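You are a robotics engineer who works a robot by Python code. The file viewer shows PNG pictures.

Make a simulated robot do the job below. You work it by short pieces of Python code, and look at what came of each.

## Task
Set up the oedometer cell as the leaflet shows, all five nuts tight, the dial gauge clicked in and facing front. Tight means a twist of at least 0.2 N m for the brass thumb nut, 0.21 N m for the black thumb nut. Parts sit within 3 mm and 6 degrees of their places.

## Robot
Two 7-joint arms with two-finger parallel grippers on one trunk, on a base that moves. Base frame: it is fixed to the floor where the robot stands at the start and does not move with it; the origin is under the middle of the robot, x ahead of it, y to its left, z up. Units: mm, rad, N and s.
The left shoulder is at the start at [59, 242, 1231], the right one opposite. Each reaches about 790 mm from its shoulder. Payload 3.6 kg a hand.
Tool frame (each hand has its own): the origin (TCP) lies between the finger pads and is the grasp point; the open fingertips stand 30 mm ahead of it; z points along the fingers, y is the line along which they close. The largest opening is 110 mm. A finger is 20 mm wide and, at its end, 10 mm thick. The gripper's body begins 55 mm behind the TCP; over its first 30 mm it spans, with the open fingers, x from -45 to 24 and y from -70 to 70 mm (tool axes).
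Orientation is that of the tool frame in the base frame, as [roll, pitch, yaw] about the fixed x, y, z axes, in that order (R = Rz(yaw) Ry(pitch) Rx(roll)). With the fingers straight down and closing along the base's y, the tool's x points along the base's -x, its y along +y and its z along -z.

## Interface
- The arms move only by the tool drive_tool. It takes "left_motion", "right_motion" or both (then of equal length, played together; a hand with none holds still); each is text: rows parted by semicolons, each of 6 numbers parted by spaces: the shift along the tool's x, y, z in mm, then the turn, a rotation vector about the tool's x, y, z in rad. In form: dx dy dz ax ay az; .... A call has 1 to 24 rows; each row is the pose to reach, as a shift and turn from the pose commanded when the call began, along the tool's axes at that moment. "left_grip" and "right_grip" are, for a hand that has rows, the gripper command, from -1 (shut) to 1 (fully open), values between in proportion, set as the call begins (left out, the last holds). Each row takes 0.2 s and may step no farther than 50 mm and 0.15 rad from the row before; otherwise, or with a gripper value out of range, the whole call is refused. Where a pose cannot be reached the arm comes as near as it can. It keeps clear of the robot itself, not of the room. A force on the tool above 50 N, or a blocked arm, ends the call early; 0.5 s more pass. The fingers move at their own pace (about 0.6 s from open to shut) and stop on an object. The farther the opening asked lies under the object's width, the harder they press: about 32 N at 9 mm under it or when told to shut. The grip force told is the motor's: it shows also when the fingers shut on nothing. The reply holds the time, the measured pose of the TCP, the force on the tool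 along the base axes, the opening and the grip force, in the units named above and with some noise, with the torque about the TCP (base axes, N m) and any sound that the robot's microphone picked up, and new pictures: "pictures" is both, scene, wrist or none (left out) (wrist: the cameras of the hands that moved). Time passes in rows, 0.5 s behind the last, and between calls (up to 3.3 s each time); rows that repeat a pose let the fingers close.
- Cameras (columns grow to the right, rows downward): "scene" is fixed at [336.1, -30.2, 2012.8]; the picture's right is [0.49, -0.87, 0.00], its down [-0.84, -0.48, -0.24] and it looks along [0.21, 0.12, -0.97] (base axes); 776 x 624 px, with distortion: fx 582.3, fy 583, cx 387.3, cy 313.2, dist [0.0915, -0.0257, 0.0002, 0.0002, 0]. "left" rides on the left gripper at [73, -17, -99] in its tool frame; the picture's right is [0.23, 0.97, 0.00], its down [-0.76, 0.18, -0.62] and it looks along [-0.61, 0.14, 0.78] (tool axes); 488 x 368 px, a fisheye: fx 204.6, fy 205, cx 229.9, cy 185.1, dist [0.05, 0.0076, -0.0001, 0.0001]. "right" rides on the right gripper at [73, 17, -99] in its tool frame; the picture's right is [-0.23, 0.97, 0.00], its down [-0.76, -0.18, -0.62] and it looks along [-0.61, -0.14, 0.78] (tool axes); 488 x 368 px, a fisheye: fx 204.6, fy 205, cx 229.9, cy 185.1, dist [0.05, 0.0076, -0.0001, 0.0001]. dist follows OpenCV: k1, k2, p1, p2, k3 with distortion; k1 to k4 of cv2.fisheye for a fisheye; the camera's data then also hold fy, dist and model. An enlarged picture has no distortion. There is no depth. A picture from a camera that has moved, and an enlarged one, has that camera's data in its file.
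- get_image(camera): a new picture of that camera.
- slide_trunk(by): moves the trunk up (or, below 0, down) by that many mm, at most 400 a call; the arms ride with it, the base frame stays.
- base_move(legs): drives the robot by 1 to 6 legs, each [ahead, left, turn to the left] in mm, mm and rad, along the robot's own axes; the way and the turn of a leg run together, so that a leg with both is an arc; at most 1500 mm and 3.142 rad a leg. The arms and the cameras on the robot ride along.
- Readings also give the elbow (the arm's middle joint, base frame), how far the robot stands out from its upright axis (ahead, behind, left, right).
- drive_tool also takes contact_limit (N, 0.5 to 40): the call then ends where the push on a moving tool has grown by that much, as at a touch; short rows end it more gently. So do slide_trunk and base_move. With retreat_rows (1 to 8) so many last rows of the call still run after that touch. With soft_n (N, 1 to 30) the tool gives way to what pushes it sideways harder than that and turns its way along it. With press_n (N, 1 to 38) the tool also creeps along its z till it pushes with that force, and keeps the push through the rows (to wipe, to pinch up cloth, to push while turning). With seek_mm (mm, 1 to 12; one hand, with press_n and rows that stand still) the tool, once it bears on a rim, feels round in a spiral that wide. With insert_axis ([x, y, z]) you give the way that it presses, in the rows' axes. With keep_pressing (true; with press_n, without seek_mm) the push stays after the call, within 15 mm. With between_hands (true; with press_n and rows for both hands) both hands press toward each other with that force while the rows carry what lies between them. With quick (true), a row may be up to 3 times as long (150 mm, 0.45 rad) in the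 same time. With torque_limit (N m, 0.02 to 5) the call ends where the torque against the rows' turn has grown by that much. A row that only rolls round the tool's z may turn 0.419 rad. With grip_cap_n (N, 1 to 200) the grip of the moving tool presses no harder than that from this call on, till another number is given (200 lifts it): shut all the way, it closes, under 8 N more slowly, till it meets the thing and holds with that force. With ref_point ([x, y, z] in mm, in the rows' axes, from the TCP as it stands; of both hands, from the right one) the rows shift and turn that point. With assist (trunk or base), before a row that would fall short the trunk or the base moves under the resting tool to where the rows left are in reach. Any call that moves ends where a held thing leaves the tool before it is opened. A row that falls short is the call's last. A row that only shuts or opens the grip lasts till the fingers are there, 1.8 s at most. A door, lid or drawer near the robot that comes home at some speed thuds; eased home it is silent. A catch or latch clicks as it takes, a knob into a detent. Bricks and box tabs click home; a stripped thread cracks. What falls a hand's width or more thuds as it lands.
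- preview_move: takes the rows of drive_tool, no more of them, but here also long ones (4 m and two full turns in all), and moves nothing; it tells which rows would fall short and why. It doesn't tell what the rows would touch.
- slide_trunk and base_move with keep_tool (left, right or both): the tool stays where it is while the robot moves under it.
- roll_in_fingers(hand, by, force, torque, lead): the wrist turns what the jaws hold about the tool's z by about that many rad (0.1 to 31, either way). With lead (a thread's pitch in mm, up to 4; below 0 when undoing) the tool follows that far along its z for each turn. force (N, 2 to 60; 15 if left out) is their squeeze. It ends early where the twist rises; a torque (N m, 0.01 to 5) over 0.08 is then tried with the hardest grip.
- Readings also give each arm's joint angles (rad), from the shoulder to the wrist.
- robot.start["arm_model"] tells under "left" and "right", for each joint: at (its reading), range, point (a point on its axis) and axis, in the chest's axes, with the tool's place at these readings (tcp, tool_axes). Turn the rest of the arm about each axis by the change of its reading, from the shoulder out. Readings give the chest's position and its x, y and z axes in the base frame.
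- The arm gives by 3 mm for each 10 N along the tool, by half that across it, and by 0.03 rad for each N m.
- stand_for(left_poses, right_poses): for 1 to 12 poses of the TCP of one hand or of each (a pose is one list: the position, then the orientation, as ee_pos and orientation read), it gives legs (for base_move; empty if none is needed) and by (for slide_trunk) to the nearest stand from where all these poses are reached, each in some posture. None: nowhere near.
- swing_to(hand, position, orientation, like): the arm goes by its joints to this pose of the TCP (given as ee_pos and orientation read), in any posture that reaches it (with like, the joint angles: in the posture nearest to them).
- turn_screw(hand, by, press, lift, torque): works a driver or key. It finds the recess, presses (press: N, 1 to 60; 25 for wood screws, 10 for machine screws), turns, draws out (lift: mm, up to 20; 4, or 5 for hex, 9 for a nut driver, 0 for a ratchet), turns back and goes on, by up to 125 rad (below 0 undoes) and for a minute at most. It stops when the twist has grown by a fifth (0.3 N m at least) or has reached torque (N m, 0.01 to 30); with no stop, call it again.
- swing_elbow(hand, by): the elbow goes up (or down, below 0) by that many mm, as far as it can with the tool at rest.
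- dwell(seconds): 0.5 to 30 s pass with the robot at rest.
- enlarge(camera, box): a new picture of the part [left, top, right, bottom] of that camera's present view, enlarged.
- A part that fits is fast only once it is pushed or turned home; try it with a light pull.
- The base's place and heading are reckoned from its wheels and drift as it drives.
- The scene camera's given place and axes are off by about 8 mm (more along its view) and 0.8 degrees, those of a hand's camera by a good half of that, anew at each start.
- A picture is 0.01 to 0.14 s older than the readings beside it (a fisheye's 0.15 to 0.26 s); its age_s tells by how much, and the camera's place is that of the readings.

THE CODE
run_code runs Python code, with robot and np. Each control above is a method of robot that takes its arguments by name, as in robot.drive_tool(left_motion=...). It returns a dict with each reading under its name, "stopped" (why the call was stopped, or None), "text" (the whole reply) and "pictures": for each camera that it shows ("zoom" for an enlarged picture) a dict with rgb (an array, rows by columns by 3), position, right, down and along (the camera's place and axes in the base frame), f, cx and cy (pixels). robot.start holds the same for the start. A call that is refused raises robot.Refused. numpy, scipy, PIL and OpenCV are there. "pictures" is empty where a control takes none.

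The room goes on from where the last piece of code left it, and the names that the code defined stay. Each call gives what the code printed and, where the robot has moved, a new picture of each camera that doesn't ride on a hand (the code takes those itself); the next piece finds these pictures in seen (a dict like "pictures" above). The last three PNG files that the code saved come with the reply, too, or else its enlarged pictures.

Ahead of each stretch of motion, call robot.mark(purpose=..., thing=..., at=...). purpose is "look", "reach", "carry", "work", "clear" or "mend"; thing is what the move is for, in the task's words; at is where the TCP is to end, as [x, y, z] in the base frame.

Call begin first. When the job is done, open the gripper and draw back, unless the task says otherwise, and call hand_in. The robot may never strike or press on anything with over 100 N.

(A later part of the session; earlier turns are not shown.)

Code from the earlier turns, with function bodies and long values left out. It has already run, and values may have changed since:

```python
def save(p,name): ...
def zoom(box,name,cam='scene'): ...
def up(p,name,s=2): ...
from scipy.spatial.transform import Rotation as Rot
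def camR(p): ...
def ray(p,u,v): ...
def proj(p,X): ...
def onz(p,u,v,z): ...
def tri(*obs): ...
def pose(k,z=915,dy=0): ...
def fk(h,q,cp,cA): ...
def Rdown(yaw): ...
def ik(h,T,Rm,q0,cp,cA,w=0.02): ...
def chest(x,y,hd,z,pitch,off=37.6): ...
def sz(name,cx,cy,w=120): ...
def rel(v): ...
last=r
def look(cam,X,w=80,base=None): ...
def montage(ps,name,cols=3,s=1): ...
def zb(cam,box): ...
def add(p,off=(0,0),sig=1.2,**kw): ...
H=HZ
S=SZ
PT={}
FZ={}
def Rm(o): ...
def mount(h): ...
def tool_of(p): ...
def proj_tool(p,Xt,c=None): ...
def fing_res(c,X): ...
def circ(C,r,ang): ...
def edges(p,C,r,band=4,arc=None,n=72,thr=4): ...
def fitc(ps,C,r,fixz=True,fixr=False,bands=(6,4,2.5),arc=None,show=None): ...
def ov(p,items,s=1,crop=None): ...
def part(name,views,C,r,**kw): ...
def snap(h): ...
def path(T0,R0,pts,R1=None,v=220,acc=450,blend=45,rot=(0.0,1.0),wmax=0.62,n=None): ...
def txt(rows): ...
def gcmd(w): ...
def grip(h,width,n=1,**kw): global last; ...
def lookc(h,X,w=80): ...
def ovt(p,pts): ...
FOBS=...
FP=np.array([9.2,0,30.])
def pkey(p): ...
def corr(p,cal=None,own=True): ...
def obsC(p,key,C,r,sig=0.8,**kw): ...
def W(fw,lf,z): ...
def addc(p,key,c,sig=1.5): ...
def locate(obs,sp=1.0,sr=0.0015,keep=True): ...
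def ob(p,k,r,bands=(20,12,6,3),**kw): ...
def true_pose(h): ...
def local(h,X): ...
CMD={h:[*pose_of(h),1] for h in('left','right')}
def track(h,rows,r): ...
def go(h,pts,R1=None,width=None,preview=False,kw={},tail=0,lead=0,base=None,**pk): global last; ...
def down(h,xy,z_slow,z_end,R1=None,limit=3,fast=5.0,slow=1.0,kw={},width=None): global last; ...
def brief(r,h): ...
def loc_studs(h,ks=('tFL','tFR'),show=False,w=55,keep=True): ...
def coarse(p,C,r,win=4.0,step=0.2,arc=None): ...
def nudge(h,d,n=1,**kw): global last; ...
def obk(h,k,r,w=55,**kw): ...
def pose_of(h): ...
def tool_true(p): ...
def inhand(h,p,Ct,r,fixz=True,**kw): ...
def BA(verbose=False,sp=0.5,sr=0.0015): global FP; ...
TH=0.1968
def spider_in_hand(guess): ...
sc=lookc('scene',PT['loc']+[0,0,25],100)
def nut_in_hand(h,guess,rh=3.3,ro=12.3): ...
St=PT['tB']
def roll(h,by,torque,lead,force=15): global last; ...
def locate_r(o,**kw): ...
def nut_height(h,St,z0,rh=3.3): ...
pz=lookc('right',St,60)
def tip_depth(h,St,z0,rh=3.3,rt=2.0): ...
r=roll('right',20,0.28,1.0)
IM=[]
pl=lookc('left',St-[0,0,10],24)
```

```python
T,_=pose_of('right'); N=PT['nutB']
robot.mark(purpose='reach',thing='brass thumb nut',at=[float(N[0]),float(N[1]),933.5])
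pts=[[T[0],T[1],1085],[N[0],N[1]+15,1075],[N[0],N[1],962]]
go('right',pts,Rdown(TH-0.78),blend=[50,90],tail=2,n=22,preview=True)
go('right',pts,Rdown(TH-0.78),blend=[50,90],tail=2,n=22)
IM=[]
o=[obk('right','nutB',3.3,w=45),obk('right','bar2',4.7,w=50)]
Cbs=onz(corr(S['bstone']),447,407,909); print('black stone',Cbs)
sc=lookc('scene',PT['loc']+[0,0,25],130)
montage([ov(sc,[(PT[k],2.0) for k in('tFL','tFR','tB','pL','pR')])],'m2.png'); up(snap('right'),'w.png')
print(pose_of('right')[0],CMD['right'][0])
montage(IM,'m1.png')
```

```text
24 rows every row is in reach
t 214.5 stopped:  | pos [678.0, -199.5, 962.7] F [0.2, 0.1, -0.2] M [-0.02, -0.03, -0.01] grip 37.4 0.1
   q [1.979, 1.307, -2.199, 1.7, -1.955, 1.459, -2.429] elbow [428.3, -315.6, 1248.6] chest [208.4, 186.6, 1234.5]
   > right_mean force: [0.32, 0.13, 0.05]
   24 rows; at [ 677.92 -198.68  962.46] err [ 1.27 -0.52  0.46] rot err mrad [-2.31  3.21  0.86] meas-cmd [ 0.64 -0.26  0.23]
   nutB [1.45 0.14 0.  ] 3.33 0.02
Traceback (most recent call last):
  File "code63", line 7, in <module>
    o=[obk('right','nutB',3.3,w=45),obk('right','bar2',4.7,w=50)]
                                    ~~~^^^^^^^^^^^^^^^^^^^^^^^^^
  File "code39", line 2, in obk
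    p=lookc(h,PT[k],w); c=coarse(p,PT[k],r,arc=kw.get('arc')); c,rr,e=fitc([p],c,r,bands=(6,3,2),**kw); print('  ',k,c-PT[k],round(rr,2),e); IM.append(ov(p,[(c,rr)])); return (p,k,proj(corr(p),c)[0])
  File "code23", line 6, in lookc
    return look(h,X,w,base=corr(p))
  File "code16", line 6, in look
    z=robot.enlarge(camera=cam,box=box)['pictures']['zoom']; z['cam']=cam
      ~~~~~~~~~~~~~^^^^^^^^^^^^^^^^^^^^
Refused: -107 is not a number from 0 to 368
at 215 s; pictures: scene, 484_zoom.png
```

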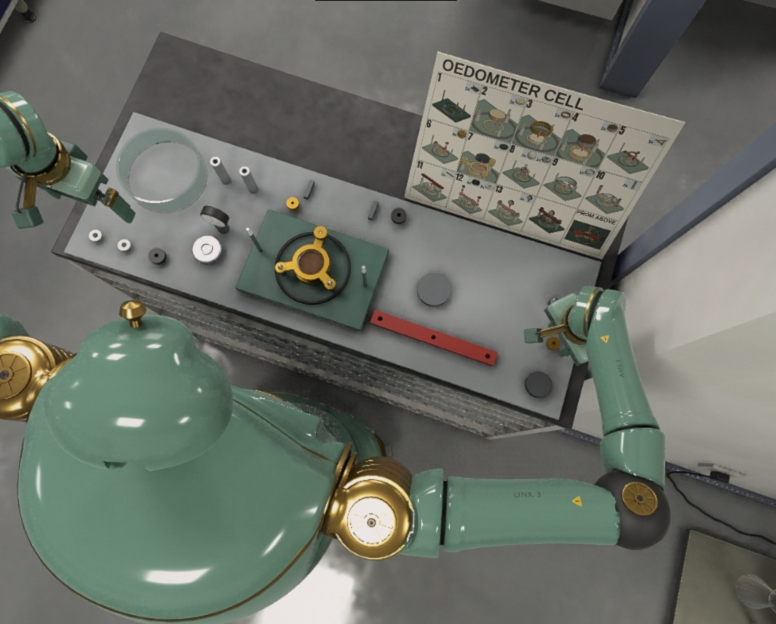

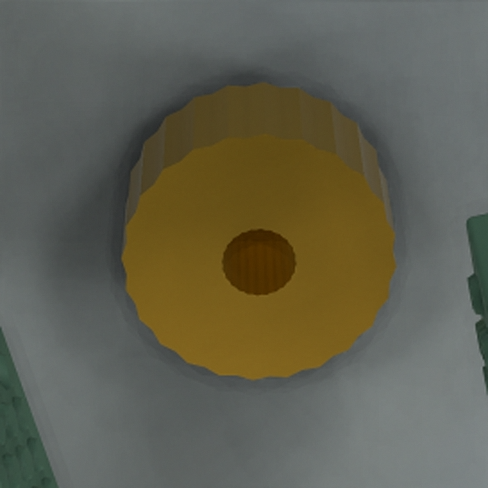

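```python
sc=lookc('scene',PT['loc']+[0,0,25],130)
Cbs=onz(corr(S['bstone']),447,407,909); print('black stone',Cbs)
H['rb1']=lookc('right',Cbs,80); H['rb2']=lookc('right',PT['ball'],40); S['bst2']=lookc('scene',Cbs,90)
montage([ov(sc,[(PT[k],2.0) for k in('tFL','tFR','tB','pL','pR')])],'m2.png')
Nl=PT['nutB']+[1.45,0.14,0]
go('right',[[Nl[0],Nl[1],933.6]],Rdown(TH-0.78),v=50,acc=120)
grip('right',0)
IM=[]; T,R=pose_of('right'); print(T); ct=nut_in_hand('right',[0,0,T[2]-N[2]])
montage(IM+[ov(H['rb1'],[(Cbs,24.5)]),H['rb2']],'m1.png')
```

```text
black stone [ 592.2  -210.37  909.  ]
t 215.8 stopped:  | pos [678.4, -198.3, 932.8] F [-0.8, -0.5, -0.1] M [0.0, 0.02, -0.01] grip 37.4 0.0
   q [1.894, 1.285, -2.196, 1.676, -1.934, 1.351, -2.382] elbow [434.7, -312.7, 1240.0] chest [208.4, 186.5, 1234.5]
   5 rows; at [ 676.81 -198.15  933.13] err [-1.3  -0.12 -0.47] rot err mrad [ 2.68 -5.33 -0.27] meas-cmd [-0.47 -0.27 -0.16]
t 216.4 stopped:  | pos [678.9, -198.5, 932.8] F [0.4, -0.8, 0.0] M [0.01, 0.0, 0.02] grip 23.7 32.0
   q [1.894, 1.283, -2.194, 1.672, -1.932, 1.351, -2.384] elbow [436.3, -315.2, 1240.5] chest [208.5, 186.5, 1234.5]
   > right_mean force: [-0.48, -0.14, 0.22]
[ 677.27 -198.26  933.12]
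nut in hand [ 0.26 -0.16 18.55] hole r 3.34 0.02 | head [ 0.31 -0.18 18.55] 12.34 0.1
at 216 s; pictures: scene, m2.png, m1.png
```

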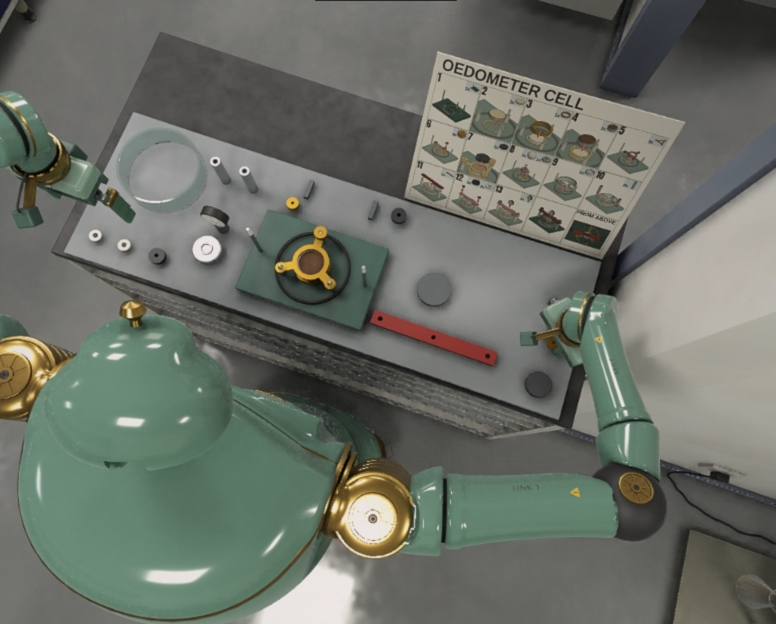

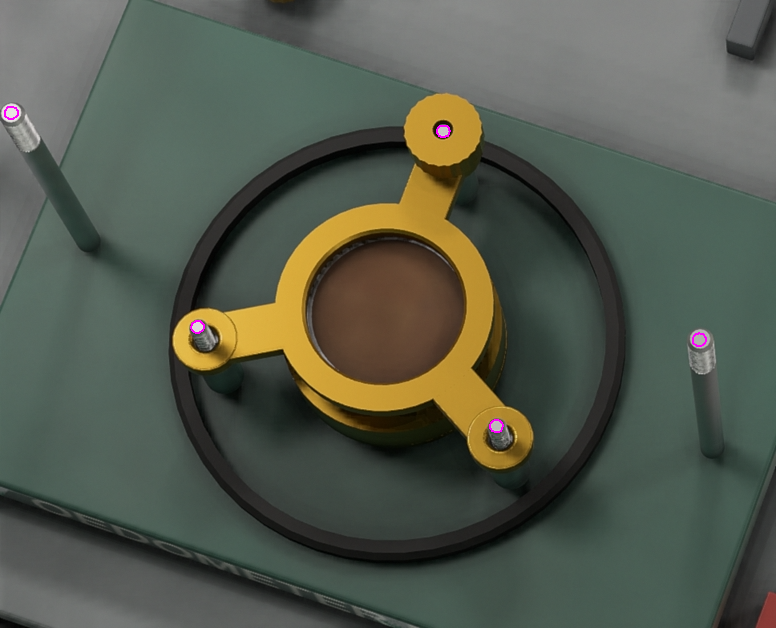

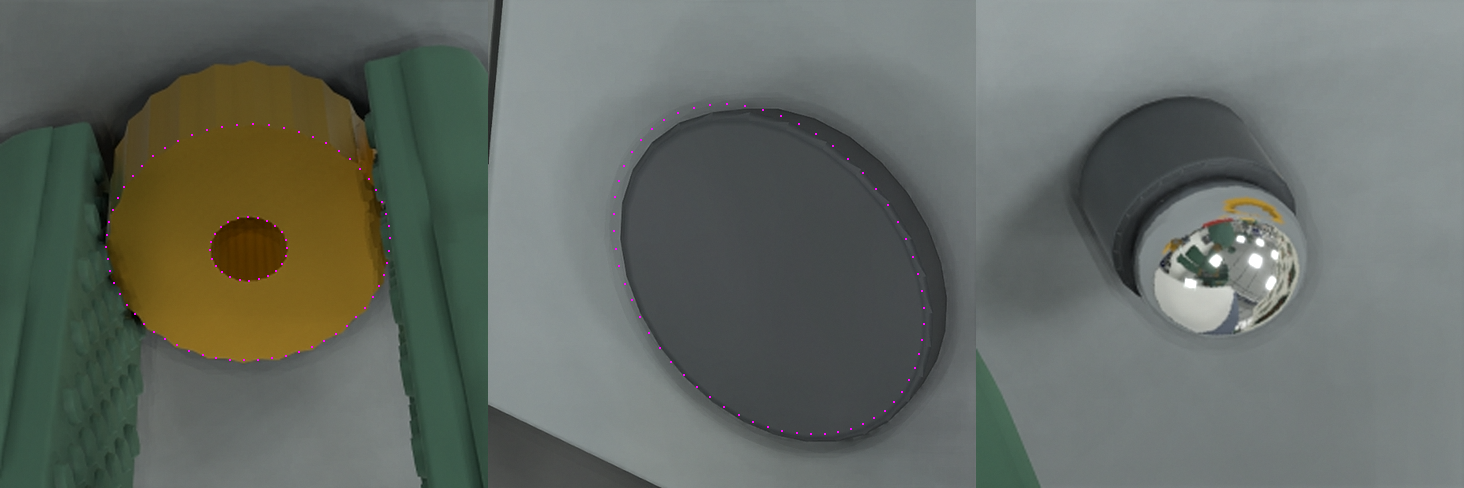

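```python
ct=np.array([0.7,-0.1,17.8])
T,_=pose_of('right'); St=PT['tFR']; tg=St-Rdown(TH)@np.array([ct[0],ct[1],0])
robot.mark(purpose='carry',thing='brass thumb nut',at=[float(tg[0]),float(tg[1]),993])
go('right',[[T[0],T[1],1085],[tg[0],tg[1],1090],[tg[0],tg[1],1008]],Rdown(TH),blend=[100,35],tail=2)
IM=[]
o=[obk('right','tFL',2.0,w=45),obk('right','pL',3.0,w=40),obk('right','tB',2.0,w=30,arc=('far',1.6),fixr=True)]
locate_r(o)
T,R=pose_of('right'); D=T+R@(ct+[0,0,15.5])-St; print(T,'nut bottom - stud tip',D,'cmd',CMD['right'][0])
nut_in_hand('right',ct)
montage(IM,'m1.png',cols=2)
```

```text
t 220.5 stopped:  | pos [554.3, 225.0, 1009.4] F [-0.1, -0.5, -0.3] M [0.01, 0.0, -0.03] grip 23.7 31.6
   q [1.829, 0.3, -1.854, 1.927, -1.97, 1.543, -2.004] elbow [582.5, -52.1, 1274.2] chest [207.8, 188.7, 1237.8]
   > right_mean force: [0.01, 0.04, -0.73]
   19 rows; at [ 552.24  225.03 1008.76] err [-0.33 -0.78  0.76] rot err mrad [ 2.   -2.2   0.27] meas-cmd [-0.25 -0.59  0.57]
   tFL [0.12 0.29 0.  ] 1.99 0.0
   pL [0.52 1.08 0.  ] 2.99 0.0
   tB [0.63 0.23 0.  ] 2.0 0.0
  locate [ 0.08  0.05 -0.49] [-0.09  0.19  0.24] res mm [-0.    0.08  0.02 -0.03 -0.03 -0.05]
[ 552.3   225.08 1008.26] nut bottom - stud tip [-0.2  -0.66  5.73] cmd [ 552.48  225.62 1008.19]
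nut in hand [ 0.69 -0.09 17.8 ] hole r 3.32 0.02 | head [ 0.8  -0.07 17.8 ] 12.32 0.08
at 221 s; pictures: scene, m1.png
```

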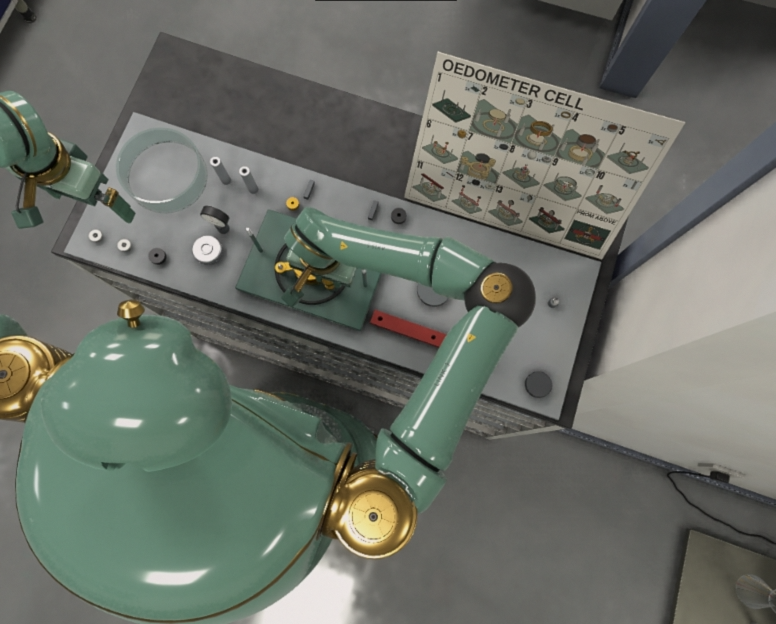

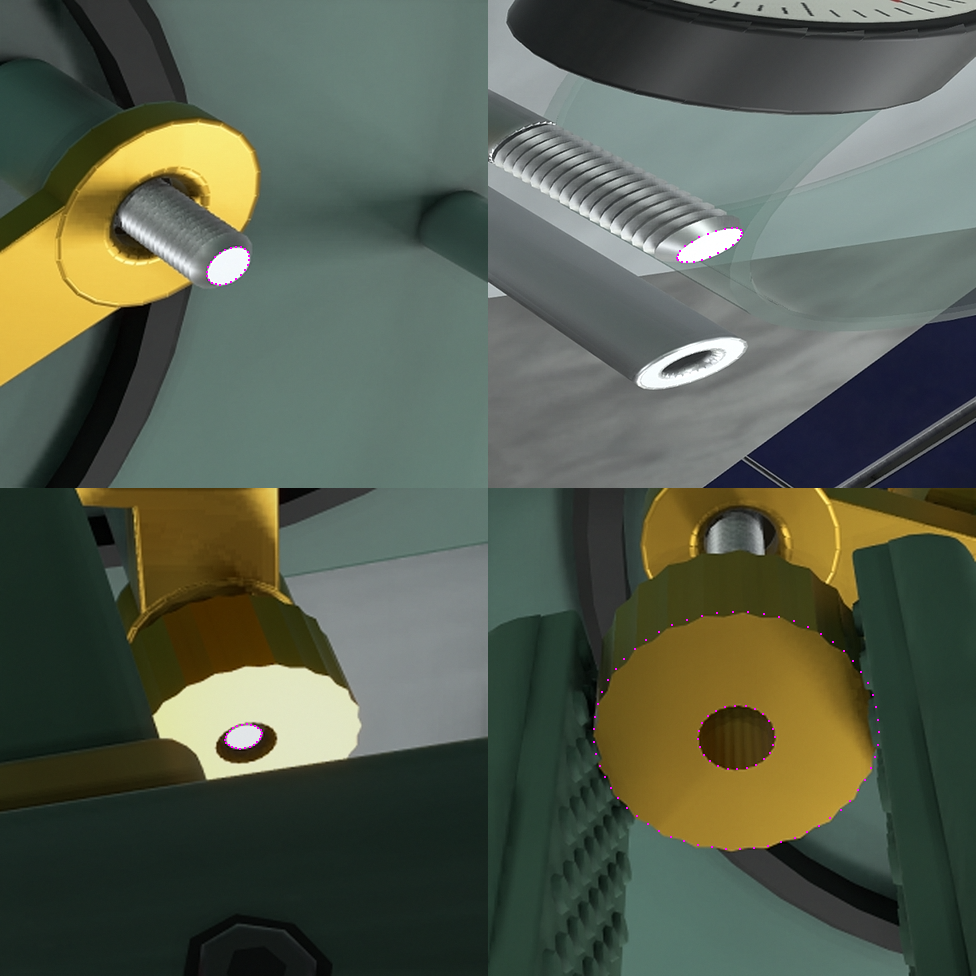

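```python
down('right',T-D,T[2]-D[2]+1.5,T[2]-D[2]-13,Rdown(TH),limit=5,fast=1.5,slow=1.0)
IM=[]
o=[obk('right','tFL',2.0,w=45),obk('right','pL',3.0,w=40)]
locate_r(o); ct=nut_in_hand('right',ct)
T,R=pose_of('right'); print(T,'nut top - stud tip',T+R@ct-St,'cmd',CMD['right'][0])
montage(IM[-1:],'m1.png',s=1.4)
```

```text
t 222.3 stopped: stopped in row 7 (right hand): the force on the tool changed by as much as was asked; the commanded pose now l | pos [552.3, 225.0, 1001.7] F [-0.4, -1.0, 0.7] M [-0.03, 0.05, 0.0] grip 23.7 32.0
   q [1.817, 0.295, -1.862, 1.92, -1.979, 1.532, -1.998] elbow [583.1, -51.4, 1270.6] chest [207.7, 188.5, 1237.8]
   at [ 553.95  226.47 1002.77] xy err [1.45 0.72] rot err mrad [ 1.37 -2.33  1.59]
   tFL [1.51 0.59 0.  ] 1.99 0.0
   pL [1.8  1.57 0.  ] 3.0 0.0
  locate [-1.13 -0.13 -0.56] [ 0.09  0.83 -0.26] res mm [ 0.01 -0.03 -0.01  0.01]
nut in hand [ 0.69 -0.1  17.8 ] hole r 3.32 0.02 | head [ 0.74 -0.12 17.8 ] 12.26 0.09
[ 552.74  226.32 1002.15] nut top - stud tip [ 0.21  0.54 15.12] cmd [ 552.94  226.32 1002.79]
at 222 s; pictures: scene, m1.png
```

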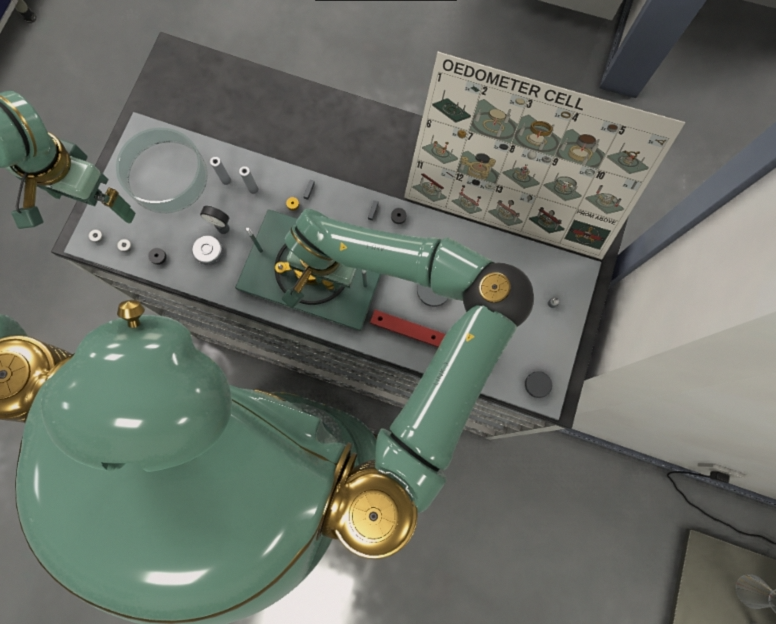

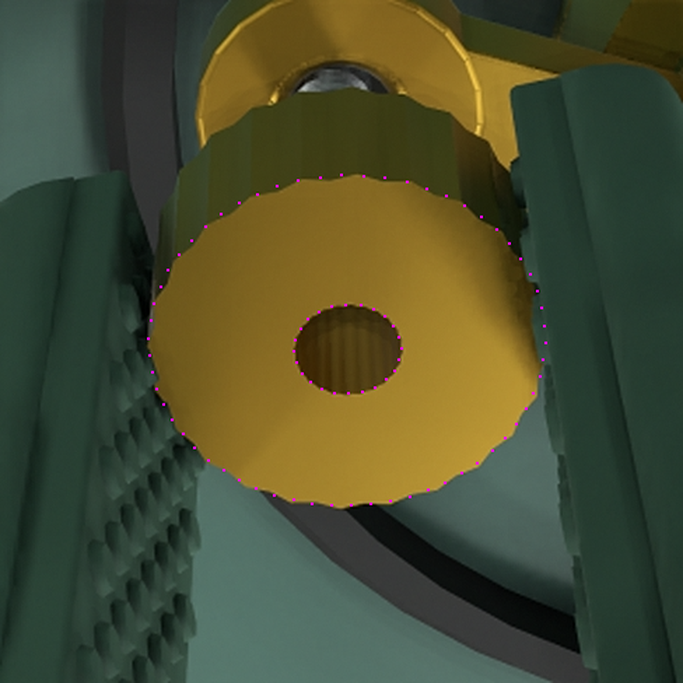

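```python
def rows_move(h,pts,**kw):
    global last
    rows=np.array([np.r_[np.array(p,float)@CMD[h][1],0,0,0] for p in pts])
    last=r=robot.drive_tool(**{h+'_motion':txt(rows)},**kw); brief(r,h); track(h,rows,r); print('   at',pose_of(h)[0]); return r
dx=[-0.15,-0.6]
rows_move('right',[[*dx,0.2],[*dx,0.0]]+[[*dx,-1.0*i] for i in range(1,14)],contact_limit=5)
IM=[]
o=[obk('right','tFL',2.0,w=45),obk('right','pL',3.0,w=40)]
locate_r(o); ct=nut_in_hand('right',ct)
T,R=pose_of('right'); print(T,'nut top - stud tip',T+R@ct-St,'cmd',CMD['right'][0])
montage(IM[-1:],'m1.png',s=1.4)
```

```text
t 225.8 stopped: stopped in row 15 (right hand): the force on the tool changed by as much as was asked; the commanded pose now  | pos [552.6, 225.2, 993.4] F [-1.2, -0.5, 1.1] M [0.03, 0.04, 0.03] grip 23.7 32.1
   q [1.799, 0.293, -1.874, 1.918, -1.995, 1.517, -1.988] elbow [587.0, -52.6, 1263.4] chest [207.5, 188.4, 1237.7]
   at [551.56 225.85 992.88]
   tFL [-0.57  0.06  0.  ] 1.98 0.0
   pL [-0.72 -0.34  0.  ] 2.95 0.0
  locate [ 0.44 -0.22  0.2 ] [-0.03 -0.21 -0.06] res mm [-0.    0.01  0.   -0.  ]
nut in hand [ 0.85 -0.09 17.8 ] hole r 3.31 0.02 | head [ 0.89 -0.1  17.8 ] 12.22 0.09
[552.01 225.62 993.09] nut top - stud tip [-0.65 -0.16  6.06] cmd [552.54 225.74 992.89]
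at 226 s; pictures: scene, m1.png
```

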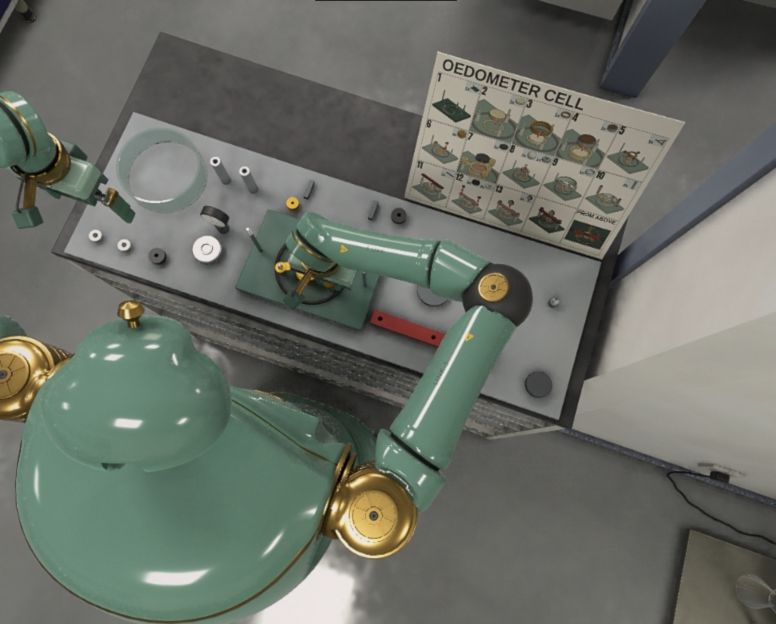

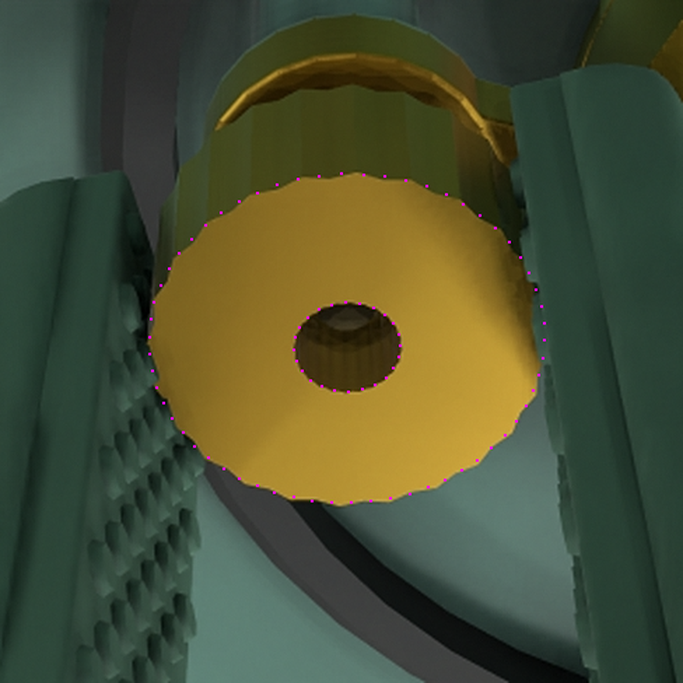

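```python
robot.mark(purpose='work',thing='brass thumb nut',at=[float(St[0]),float(St[1]),989])
r=roll('right',31,0.28,1.0)
IM=[]; tip_depth('right',St,St[2]+1.5)
montage(IM,'m1.png',s=1.4)
```

```text
t 285.2 stopped:  | pos [552.0, 225.6, 990.7] F [-0.1, 0.8, -0.1] M [0.03, 0.0, -0.01] grip 37.6 0.0
   q [1.389, 0.314, -1.442, 1.909, -2.541, 2.115, 2.941] elbow [572.9, -57.9, 1154.8] chest [207.9, 188.5, 1237.7]
   > right_mean force: [0.28, 0.06, 0.15]
   > fingers rolled: 20.944
   > strokes: 7
   at [550.8  226.49 992.15] yaw-TH [-0.02  0.01  1.03]
hole [551.62 226.95 970.73] 3.34 tip depth 1.8 lateral [ 0. -0.]
at 285 s; pictures: scene, m1.png
```

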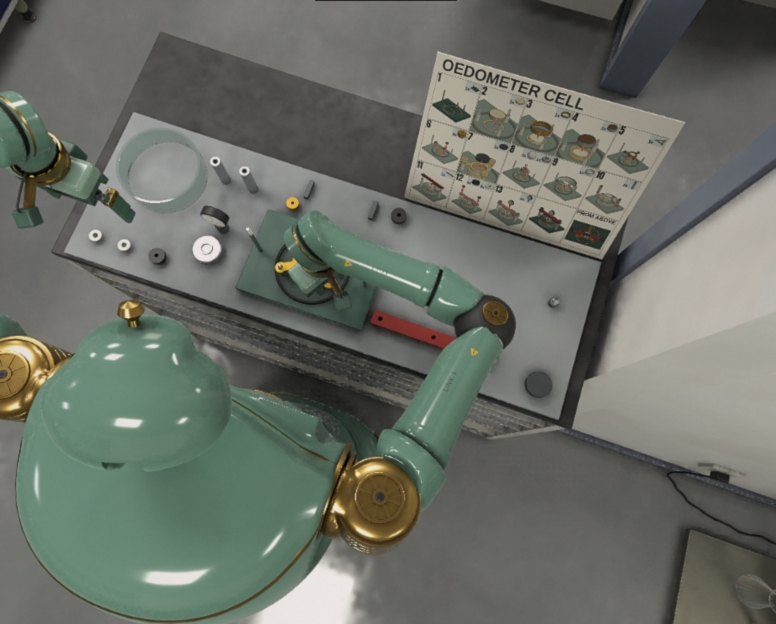

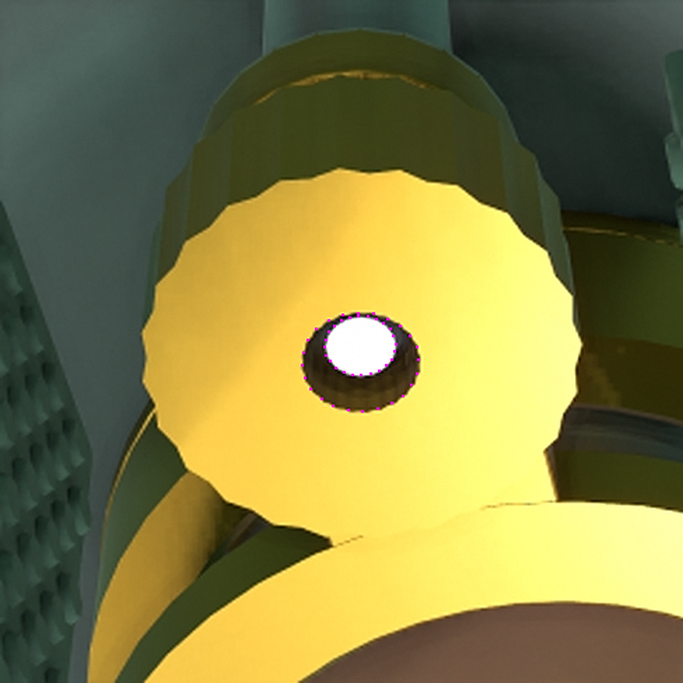

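```python
r=roll('right',15,0.28,1.0)
IM=[]; tip_depth('right',St,St[2]+1.0)
montage(IM,'m1.png',s=1.4)
```

```text
t 348.5 stopped: the twist at the wrist rose to the torque asked for | pos [550.7, 225.5, 991.5] F [-0.5, 0.1, 0.0] M [0.0, -0.02, -0.03] grip 36.7 0.1
   q [1.778, 0.293, -1.855, 1.92, -2.025, 1.553, 0.34] elbow [584.8, -50.6, 1263.7] chest [207.9, 188.6, 1237.7]
   > right_mean force: [0.08, 0.24, -0.16]
   > fingers rolled: 12.793
   > strokes: 7
   > stopped: the twist at the wrist rose to the torque asked for
   at [550.01 225.71 993.82] yaw-TH [ 0.   -0.01 -2.34]
hole [549.13 224.27 970.23] 3.39 tip depth 0.95 lateral [-0.  0.]
at 349 s; pictures: scene, m1.png
```

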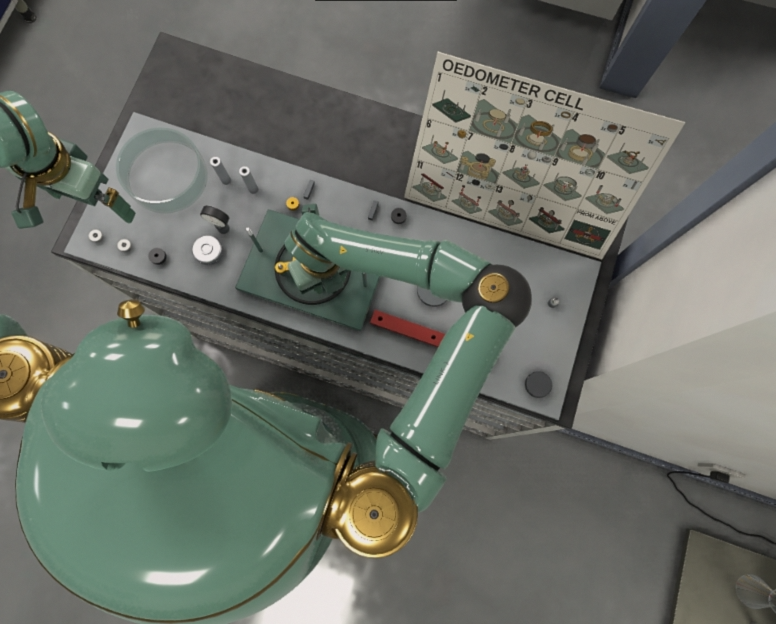

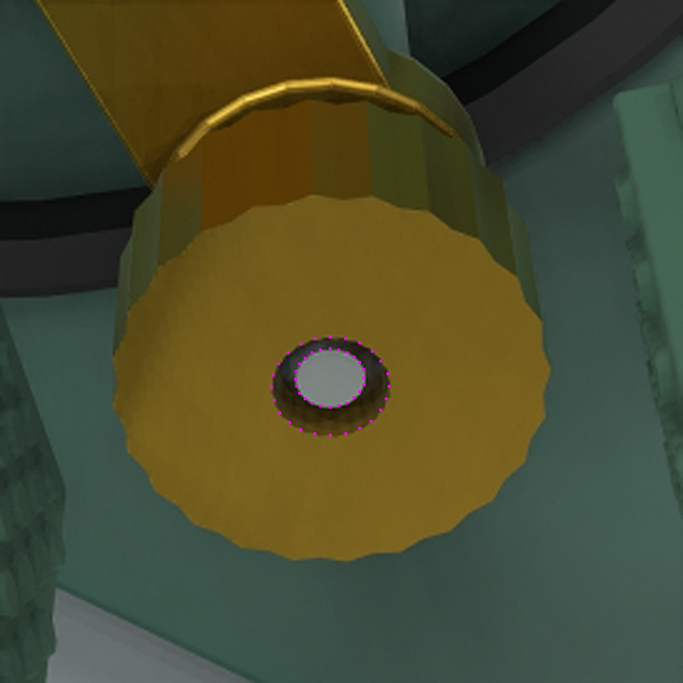

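```python
def go2(L,Rr,n,tail=0,lw=None,rw=None,preview=False):
    global last
    rows={}
    for h,(pts,R1,pk) in(('left',L),('right',Rr)):
        T0,R0=CMD[h][:2]; pk=dict(pk); m=pk.pop('n',n); d=pk.pop('delay',0); rw_=path(T0,R0,pts,R1,n=m,**pk)
        rows[h]=np.vstack([np.zeros((d,6)),rw_]+[rw_[-1:]]*(n+tail-m-d))
    a={h+'_motion':txt(rows[h]) for h in rows}
    if preview: print(robot.preview_move(**a)['text']); return
    if lw is not None: a['left_grip']=gcmd(lw)
    if rw is not None: a['right_grip']=gcmd(rw)
    last=r=robot.drive_tool(**a)
    for h,X in(('left',L),('right',Rr)):
        brief(r,h); track(h,rows[h],r); T,R=pose_of(h); print('  ',h,'at',T,'err',T-np.array(X[0][-1]),'rot',Rot.from_matrix(R@X[1].T).as_rotvec()*1000)
    return r
CMD['left']=[*tool_of(snap('left')),1]
T=CMD['right'][0]; N=PT['nutC']
Lp=([[N[0]-15,N[1]+15,1110],[N[0],N[1],1060],[N[0],N[1],962]],Rdown(TH+0.1),dict(blend=[60,40],n=13,delay=4))
Rp=([[T[0],T[1],1088],[Cbs[0],Cbs[1]+15,1078],[Cbs[0],Cbs[1],962]],Rdown(TH-0.6),dict(blend=[45,90]))
go2(Lp,Rp,17,2,preview=True)
robot.mark(purpose='reach',thing='brass thumb nut',at=[float(N[0]),float(N[1]),933.6])
go2(Lp,Rp,17,2,lw=36)
up(snap('left'),'w.png')
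IM=[]
o=[obk('left','nutC',3.33,w=45),obk('left','sp2',9.7,w=45,arc=('far',1.6))]
montage(IM,'m1.png')
```

```text
every row is in reach
t 352.8 stopped:  | pos [672.5, 390.1, 964.9] F [0.3, -0.4, 0.1] M [0.04, 0.04, -0.02] grip 35.9 0.1
   q [1.29, 0.368, -1.232, 1.391, 1.887, -2.08, 1.756] elbow [441.3, 568.1, 1134.4] chest [207.0, 186.9, 1237.5]
   > left_mean force: [0.29, -0.09, -0.16]
   left at [671.   389.86 963.18] err [ 2.63 -0.75  1.18] rot [0.52 2.11 2.52]
t 352.8 stopped:  | pos [591.5, -212.7, 961.5] F [0.5, 0.0, -0.1] M [0.03, -0.01, -0.03] grip 36.7 0.0
   q [2.166, 1.606, -2.332, 2.014, -2.178, 1.599, -2.594] elbow [350.1, -347.7, 1220.5] chest [207.0, 186.9, 1237.5]
   > right_mean force: [-0.15, -0.11, -0.21]
   right at [ 592.05 -210.64  961.68] err [-0.15 -0.28 -0.32] rot [-3.08  5.89  0.09]
   nutC [-0.05 -0.58  0.  ] 3.33 0.02
   sp2 [-0.33 -0.89  0.  ] 9.75 0.04
at 353 s; pictures: scene, w.png, m1.png
```

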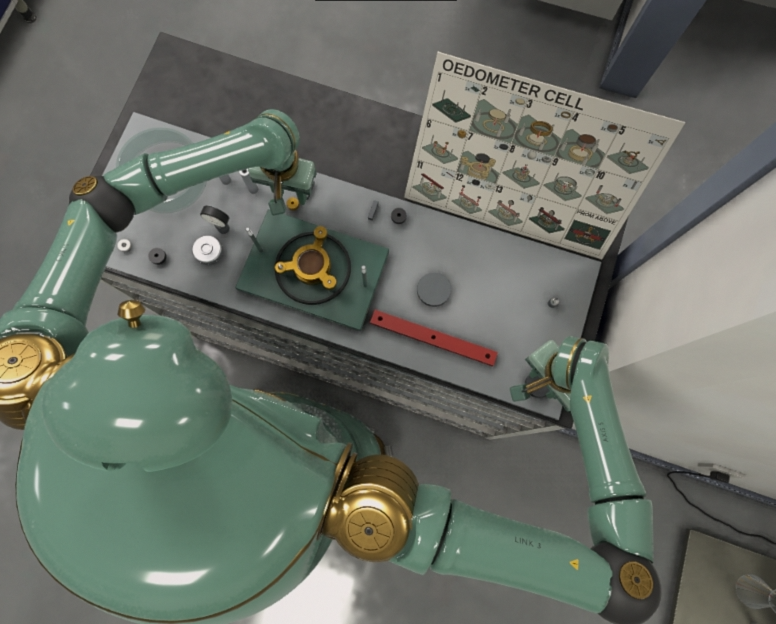

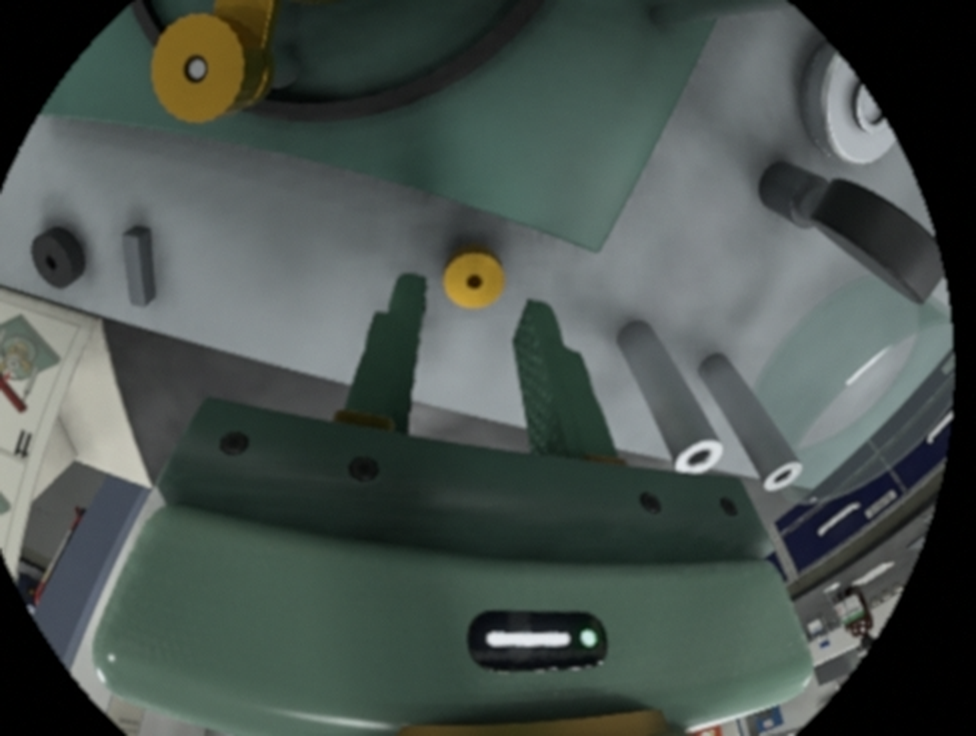

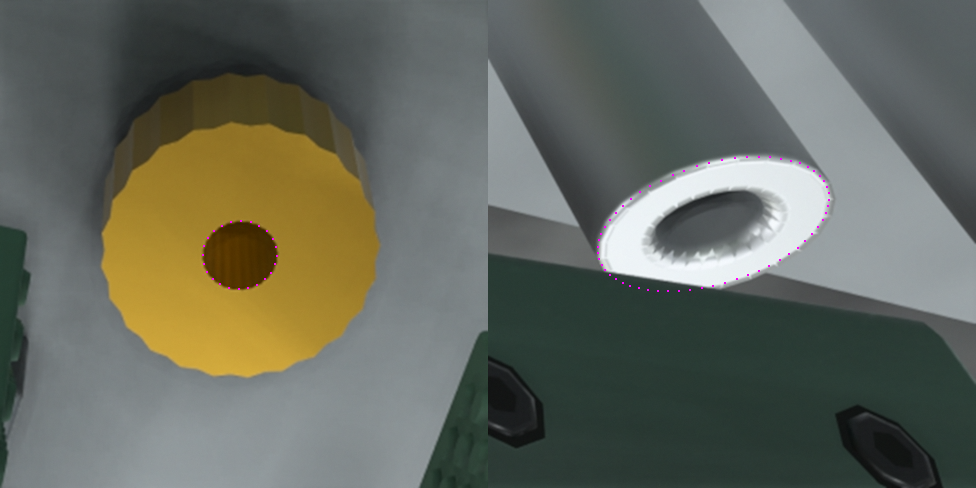

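```python
o+=[obk('left','tB',2.0,w=30,arc=('far',1.6),fixr=True),obk('left','bn2',4.3,w=40)]
locate_r(o); print(pose_of('left')[0])
FZ['lA2']=zb('left',[180,125,235,180]);FZ['lB2']=zb('left',[245,140,300,195])
w=35.9/2+FP[1]
montage([ovt(FZ['lA2'],[(FP[0],-w,FP[2]),(-FP[0],-w,FP[2])]),ovt(FZ['lB2'],[(FP[0],w,FP[2]),(-FP[0],w,FP[2])])]+IM[2:],'m2.png',cols=2)
print(proj_tool(FZ['lA2'],[(FP[0],-w,FP[2])]),proj_tool(FZ['lB2'],np.array([(FP[0],w,FP[2]),(-FP[0],w,FP[2])])))
go('left',[[N[0],N[1],933.6]],Rdown(TH+0.1),v=50,acc=120)
grip('left',0,grip_cap_n=200)
IM=[]; T,R=pose_of('left'); print(T); ct=nut_in_hand('left',[0,0,T[2]-N[2]])
montage(IM,'m1.png')
```

```text
tB [ 0.39 -1.19  0.  ] 2.0 0.01
   bn2 [ 0.64 -1.01  0.  ] 4.27 0.0
  locate [-0.28  0.75 -0.38] [ 1.8  -2.16 -2.4 ] res mm [-0.19 -0.12  0.    0.15  0.12 -0.09 -0.    0.05]
[671.02 390.63 963.01]
[[305.86 131.14]] [[158.89  95.56]
 [ 90.7  272.28]]
t 354.3 stopped:  | pos [669.6, 389.0, 934.1] F [0.6, 0.3, 0.3] M [0.03, -0.03, -0.02] grip 35.9 0.0
   q [1.234, 0.361, -1.232, 1.37, 1.805, -2.021, 1.705] elbow [437.5, 562.5, 1116.3] chest [207.0, 187.0, 1237.5]
   6 rows; at [667.82 389.48 934.03] err [-0.55 -1.12  0.43] rot err mrad [-0.83  2.2   1.9 ] meas-cmd [ 0.54 -0.44  0.56]
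t 354.9 stopped:  | pos [669.2, 389.5, 933.7] F [0.3, 1.4, 1.5] M [0.05, -0.01, 0.02] grip 22.1 32.2
   q [1.23, 0.365, -1.23, 1.377, 1.801, -2.016, 1.703] elbow [435.9, 564.8, 1115.4] chest [207.0, 187.0, 1237.5]
   > left_mean force: [0.03, 0.09, 0.43]
[666.46 390.95 933.87]
nut in hand [ 0.75  0.11 19.32] hole r 3.3 0.02 | head [ 0.44  0.05 19.32] 12.02 0.08
at 355 s; pictures: scene, m2.png, m1.png
```

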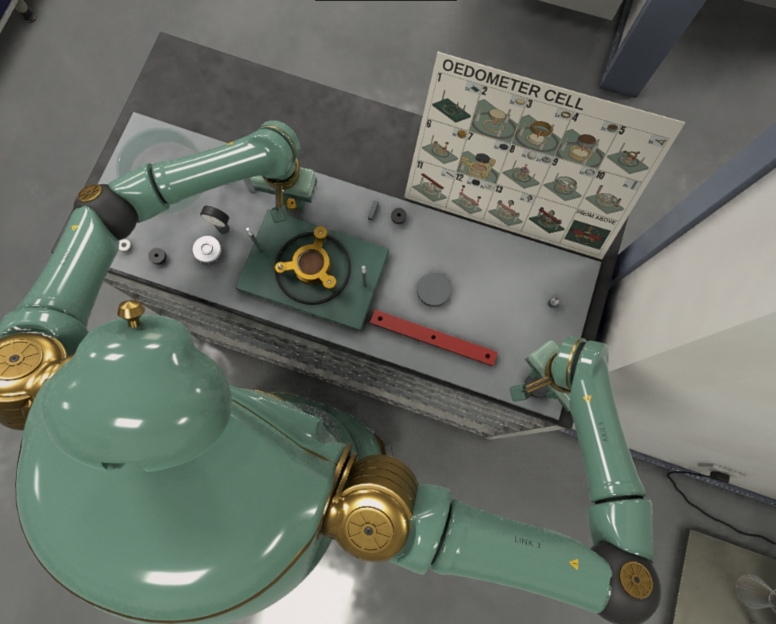

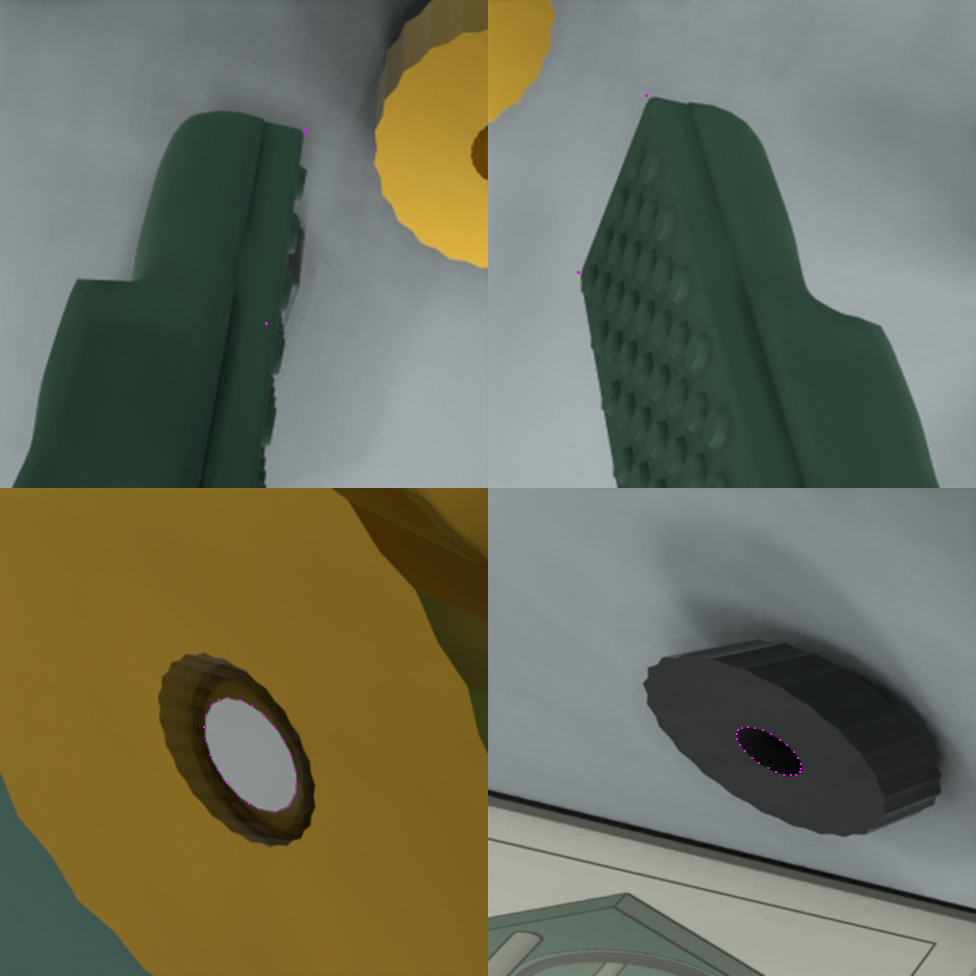

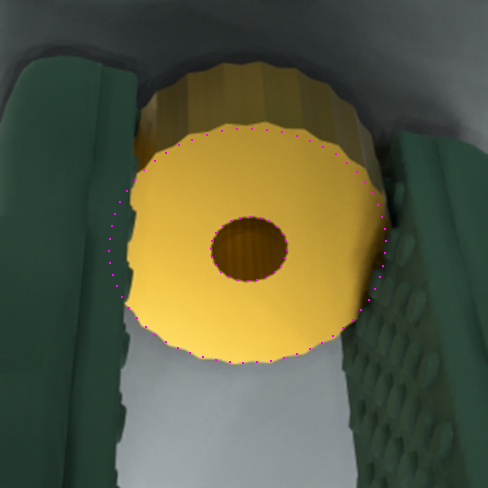

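```python
FOBS+=[(FZ['lA2'],np.array([1,-1]),35.9,np.array([304.,131])),(FZ['lB2'],np.array([1,1]),35.9,np.array([651-488.,97])),(FZ['lB2'],np.array([-1,1]),35.9,np.array([581-488.,273]))]
IM=[]
o=[obk('left','tB',2.0,w=30,arc=('far',1.6),fixr=True),obk('left','bn2',4.3,w=40),obk('left','sp1',9.7,w=45,arc=('near',1.6))]
locate_r(o); T,R=pose_of('left'); print(T); ct=nut_in_hand('left',[0,0,T[2]-N[2]])
montage(IM,'m1.png',cols=2)
```

```text
tB [-2.19 -0.37  0.  ] 2.0 0.01
   bn2 [-3.38  1.46  0.  ] 4.23 0.03
   sp1 [-2.15  1.7   0.  ] 10.32 0.11
  locate [2.03 1.12 0.12] [-4.73 -2.27 -2.78] res mm [ 0.03  0.05 -0.04 -0.02  0.02 -0.02]
[668.82 391.42 933.97]
nut in hand [ 0.69  0.12 19.41] hole r 3.31 0.02 | head [ 0.32  0.02 19.41] 11.97 0.08
at 355 s; pictures: m1.png
```

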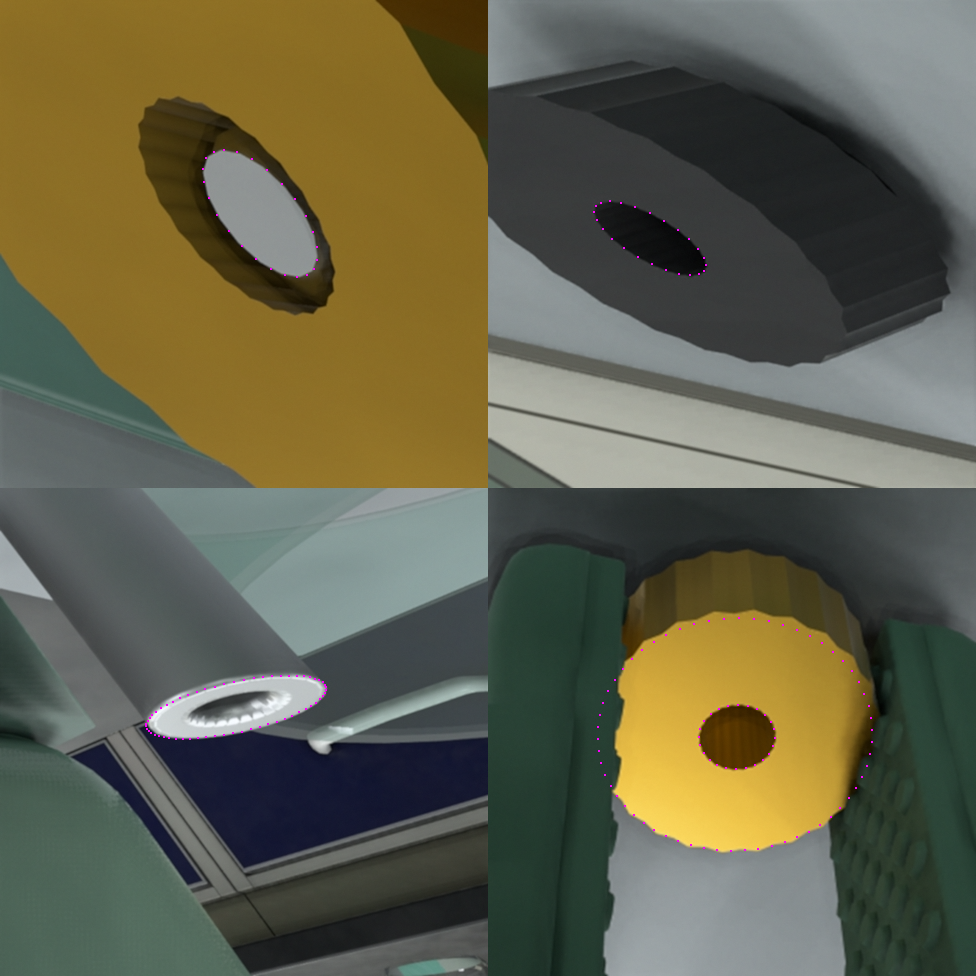

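```python
BA()
PT['sFL']=PT['tFL']-[0,0,20.7]; PT['sFR']=PT['tFR']-[0,0,20.7]
print({k:PT[k] for k in('tFL','tFR','tB','pL','pR','nutC')})
IM=[]; T,R=pose_of('left'); ct=nut_in_hand('left',[0.6,0,T[2]-PT['nutC'][2]])
St=PT['tFL']; tg=St-Rdown(TH)@np.array([ct[0],ct[1],0])
robot.mark(purpose='carry',thing='brass thumb nut',at=[float(tg[0]),float(tg[1]),994])
go('left',[[T[0],T[1],1045],W(40,52,1050),[tg[0],tg[1],1048],[tg[0],tg[1],1009]],Rdown(TH),blend=[45,30,25],tail=2)
IM=[]
o=[obk('left','tFR',2.0,w=30,arc=('far',1.6),fixr=True),obk('left','pL',3.0,w=40)]
up(snap('left'),'w.png')
locate_r(o)
T,R=pose_of('left'); D=T+R@(ct+[0,0,15.5])-St; print(T,'nut bottom - stud tip',D,'cmd',CMD['left'][0])
nut_in_hand('left',ct)
montage(IM,'m1.png')
```

```text
rms px 0.6141922298967227 n 154 fingers 0.3791665337089811 [ 9.51  0.66 30.1 ]
scene [-8.37 -2.01 -9.81] [ -9.74   1.89 -11.56] sd [2.07 2.44 1.28] [2.13 1.79 1.02]
left [-4.91 -0.67 -2.83] [-8.03  2.67 -2.51] sd [0.31 0.58 0.73] [2.48 1.79 1.25]
right [-2.85 -3.11 -4.28] [3.43 4.55 5.55] sd [0.24 0.51 0.7 ] [1.66 1.3  1.04]
  out cap scene [ 336.1  -30.2 2012.8] [0.49 4.14]
{'tFL': array([531.54, 324.02, 970.22]), 'tFR': array([551.25, 225.44, 970.22]), 'tB': array([626.63, 291.68, 970.19]), 'pL': array([ 548.3 ,  388.36, 1032.99]), 'pR': array([ 591.3,  172.6, 1033. ]), 'nutC': array([667.57, 390.64, 914.96])}
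nut in hand [ 0.97  0.04 18.96] hole r 3.31 0.02 | head [ 0.6  -0.05 18.97] 11.99 0.09
t 357.3 stopped:  | pos [534.1, 324.7, 1007.5] F [-0.1, -0.1, -0.5] M [0.01, -0.02, 0.0] grip 22.1 31.8
   q [1.407, 0.473, -1.4, 2.023, 2.101, -2.122, 2.251] elbow [437.7, 595.0, 1166.3] chest [207.1, 186.9, 1237.8]
   > left_mean force: [0.07, 0.08, -0.62]
   11 rows; at [ 532.94  324.56 1009.86] err [0.45 0.38 0.86] rot err mrad [-1.61 -0.21  0.94] meas-cmd [0.34 0.29 0.65]
   tFR [ 0.08 -0.69  0.  ] 2.0 0.0
   pL [-3.4 -2.6  0. ] 3.0 0.0
  locate [0.77 0.52 1.17] [ 7.12  2.89 -8.17] res mm [ 0.12 -0.19 -0.13  0.23]
[ 533.68  325.22 1011.06] nut bottom - stud tip [1.1  1.24 6.37] cmd [ 532.6   324.27 1009.22]
nut in hand [ 0.88  0.06 18.96] hole r 3.31 0.02 | head [ 0.53  0.04 18.96] 11.99 0.08
at 357 s; pictures: scene, w.png, m1.png
```

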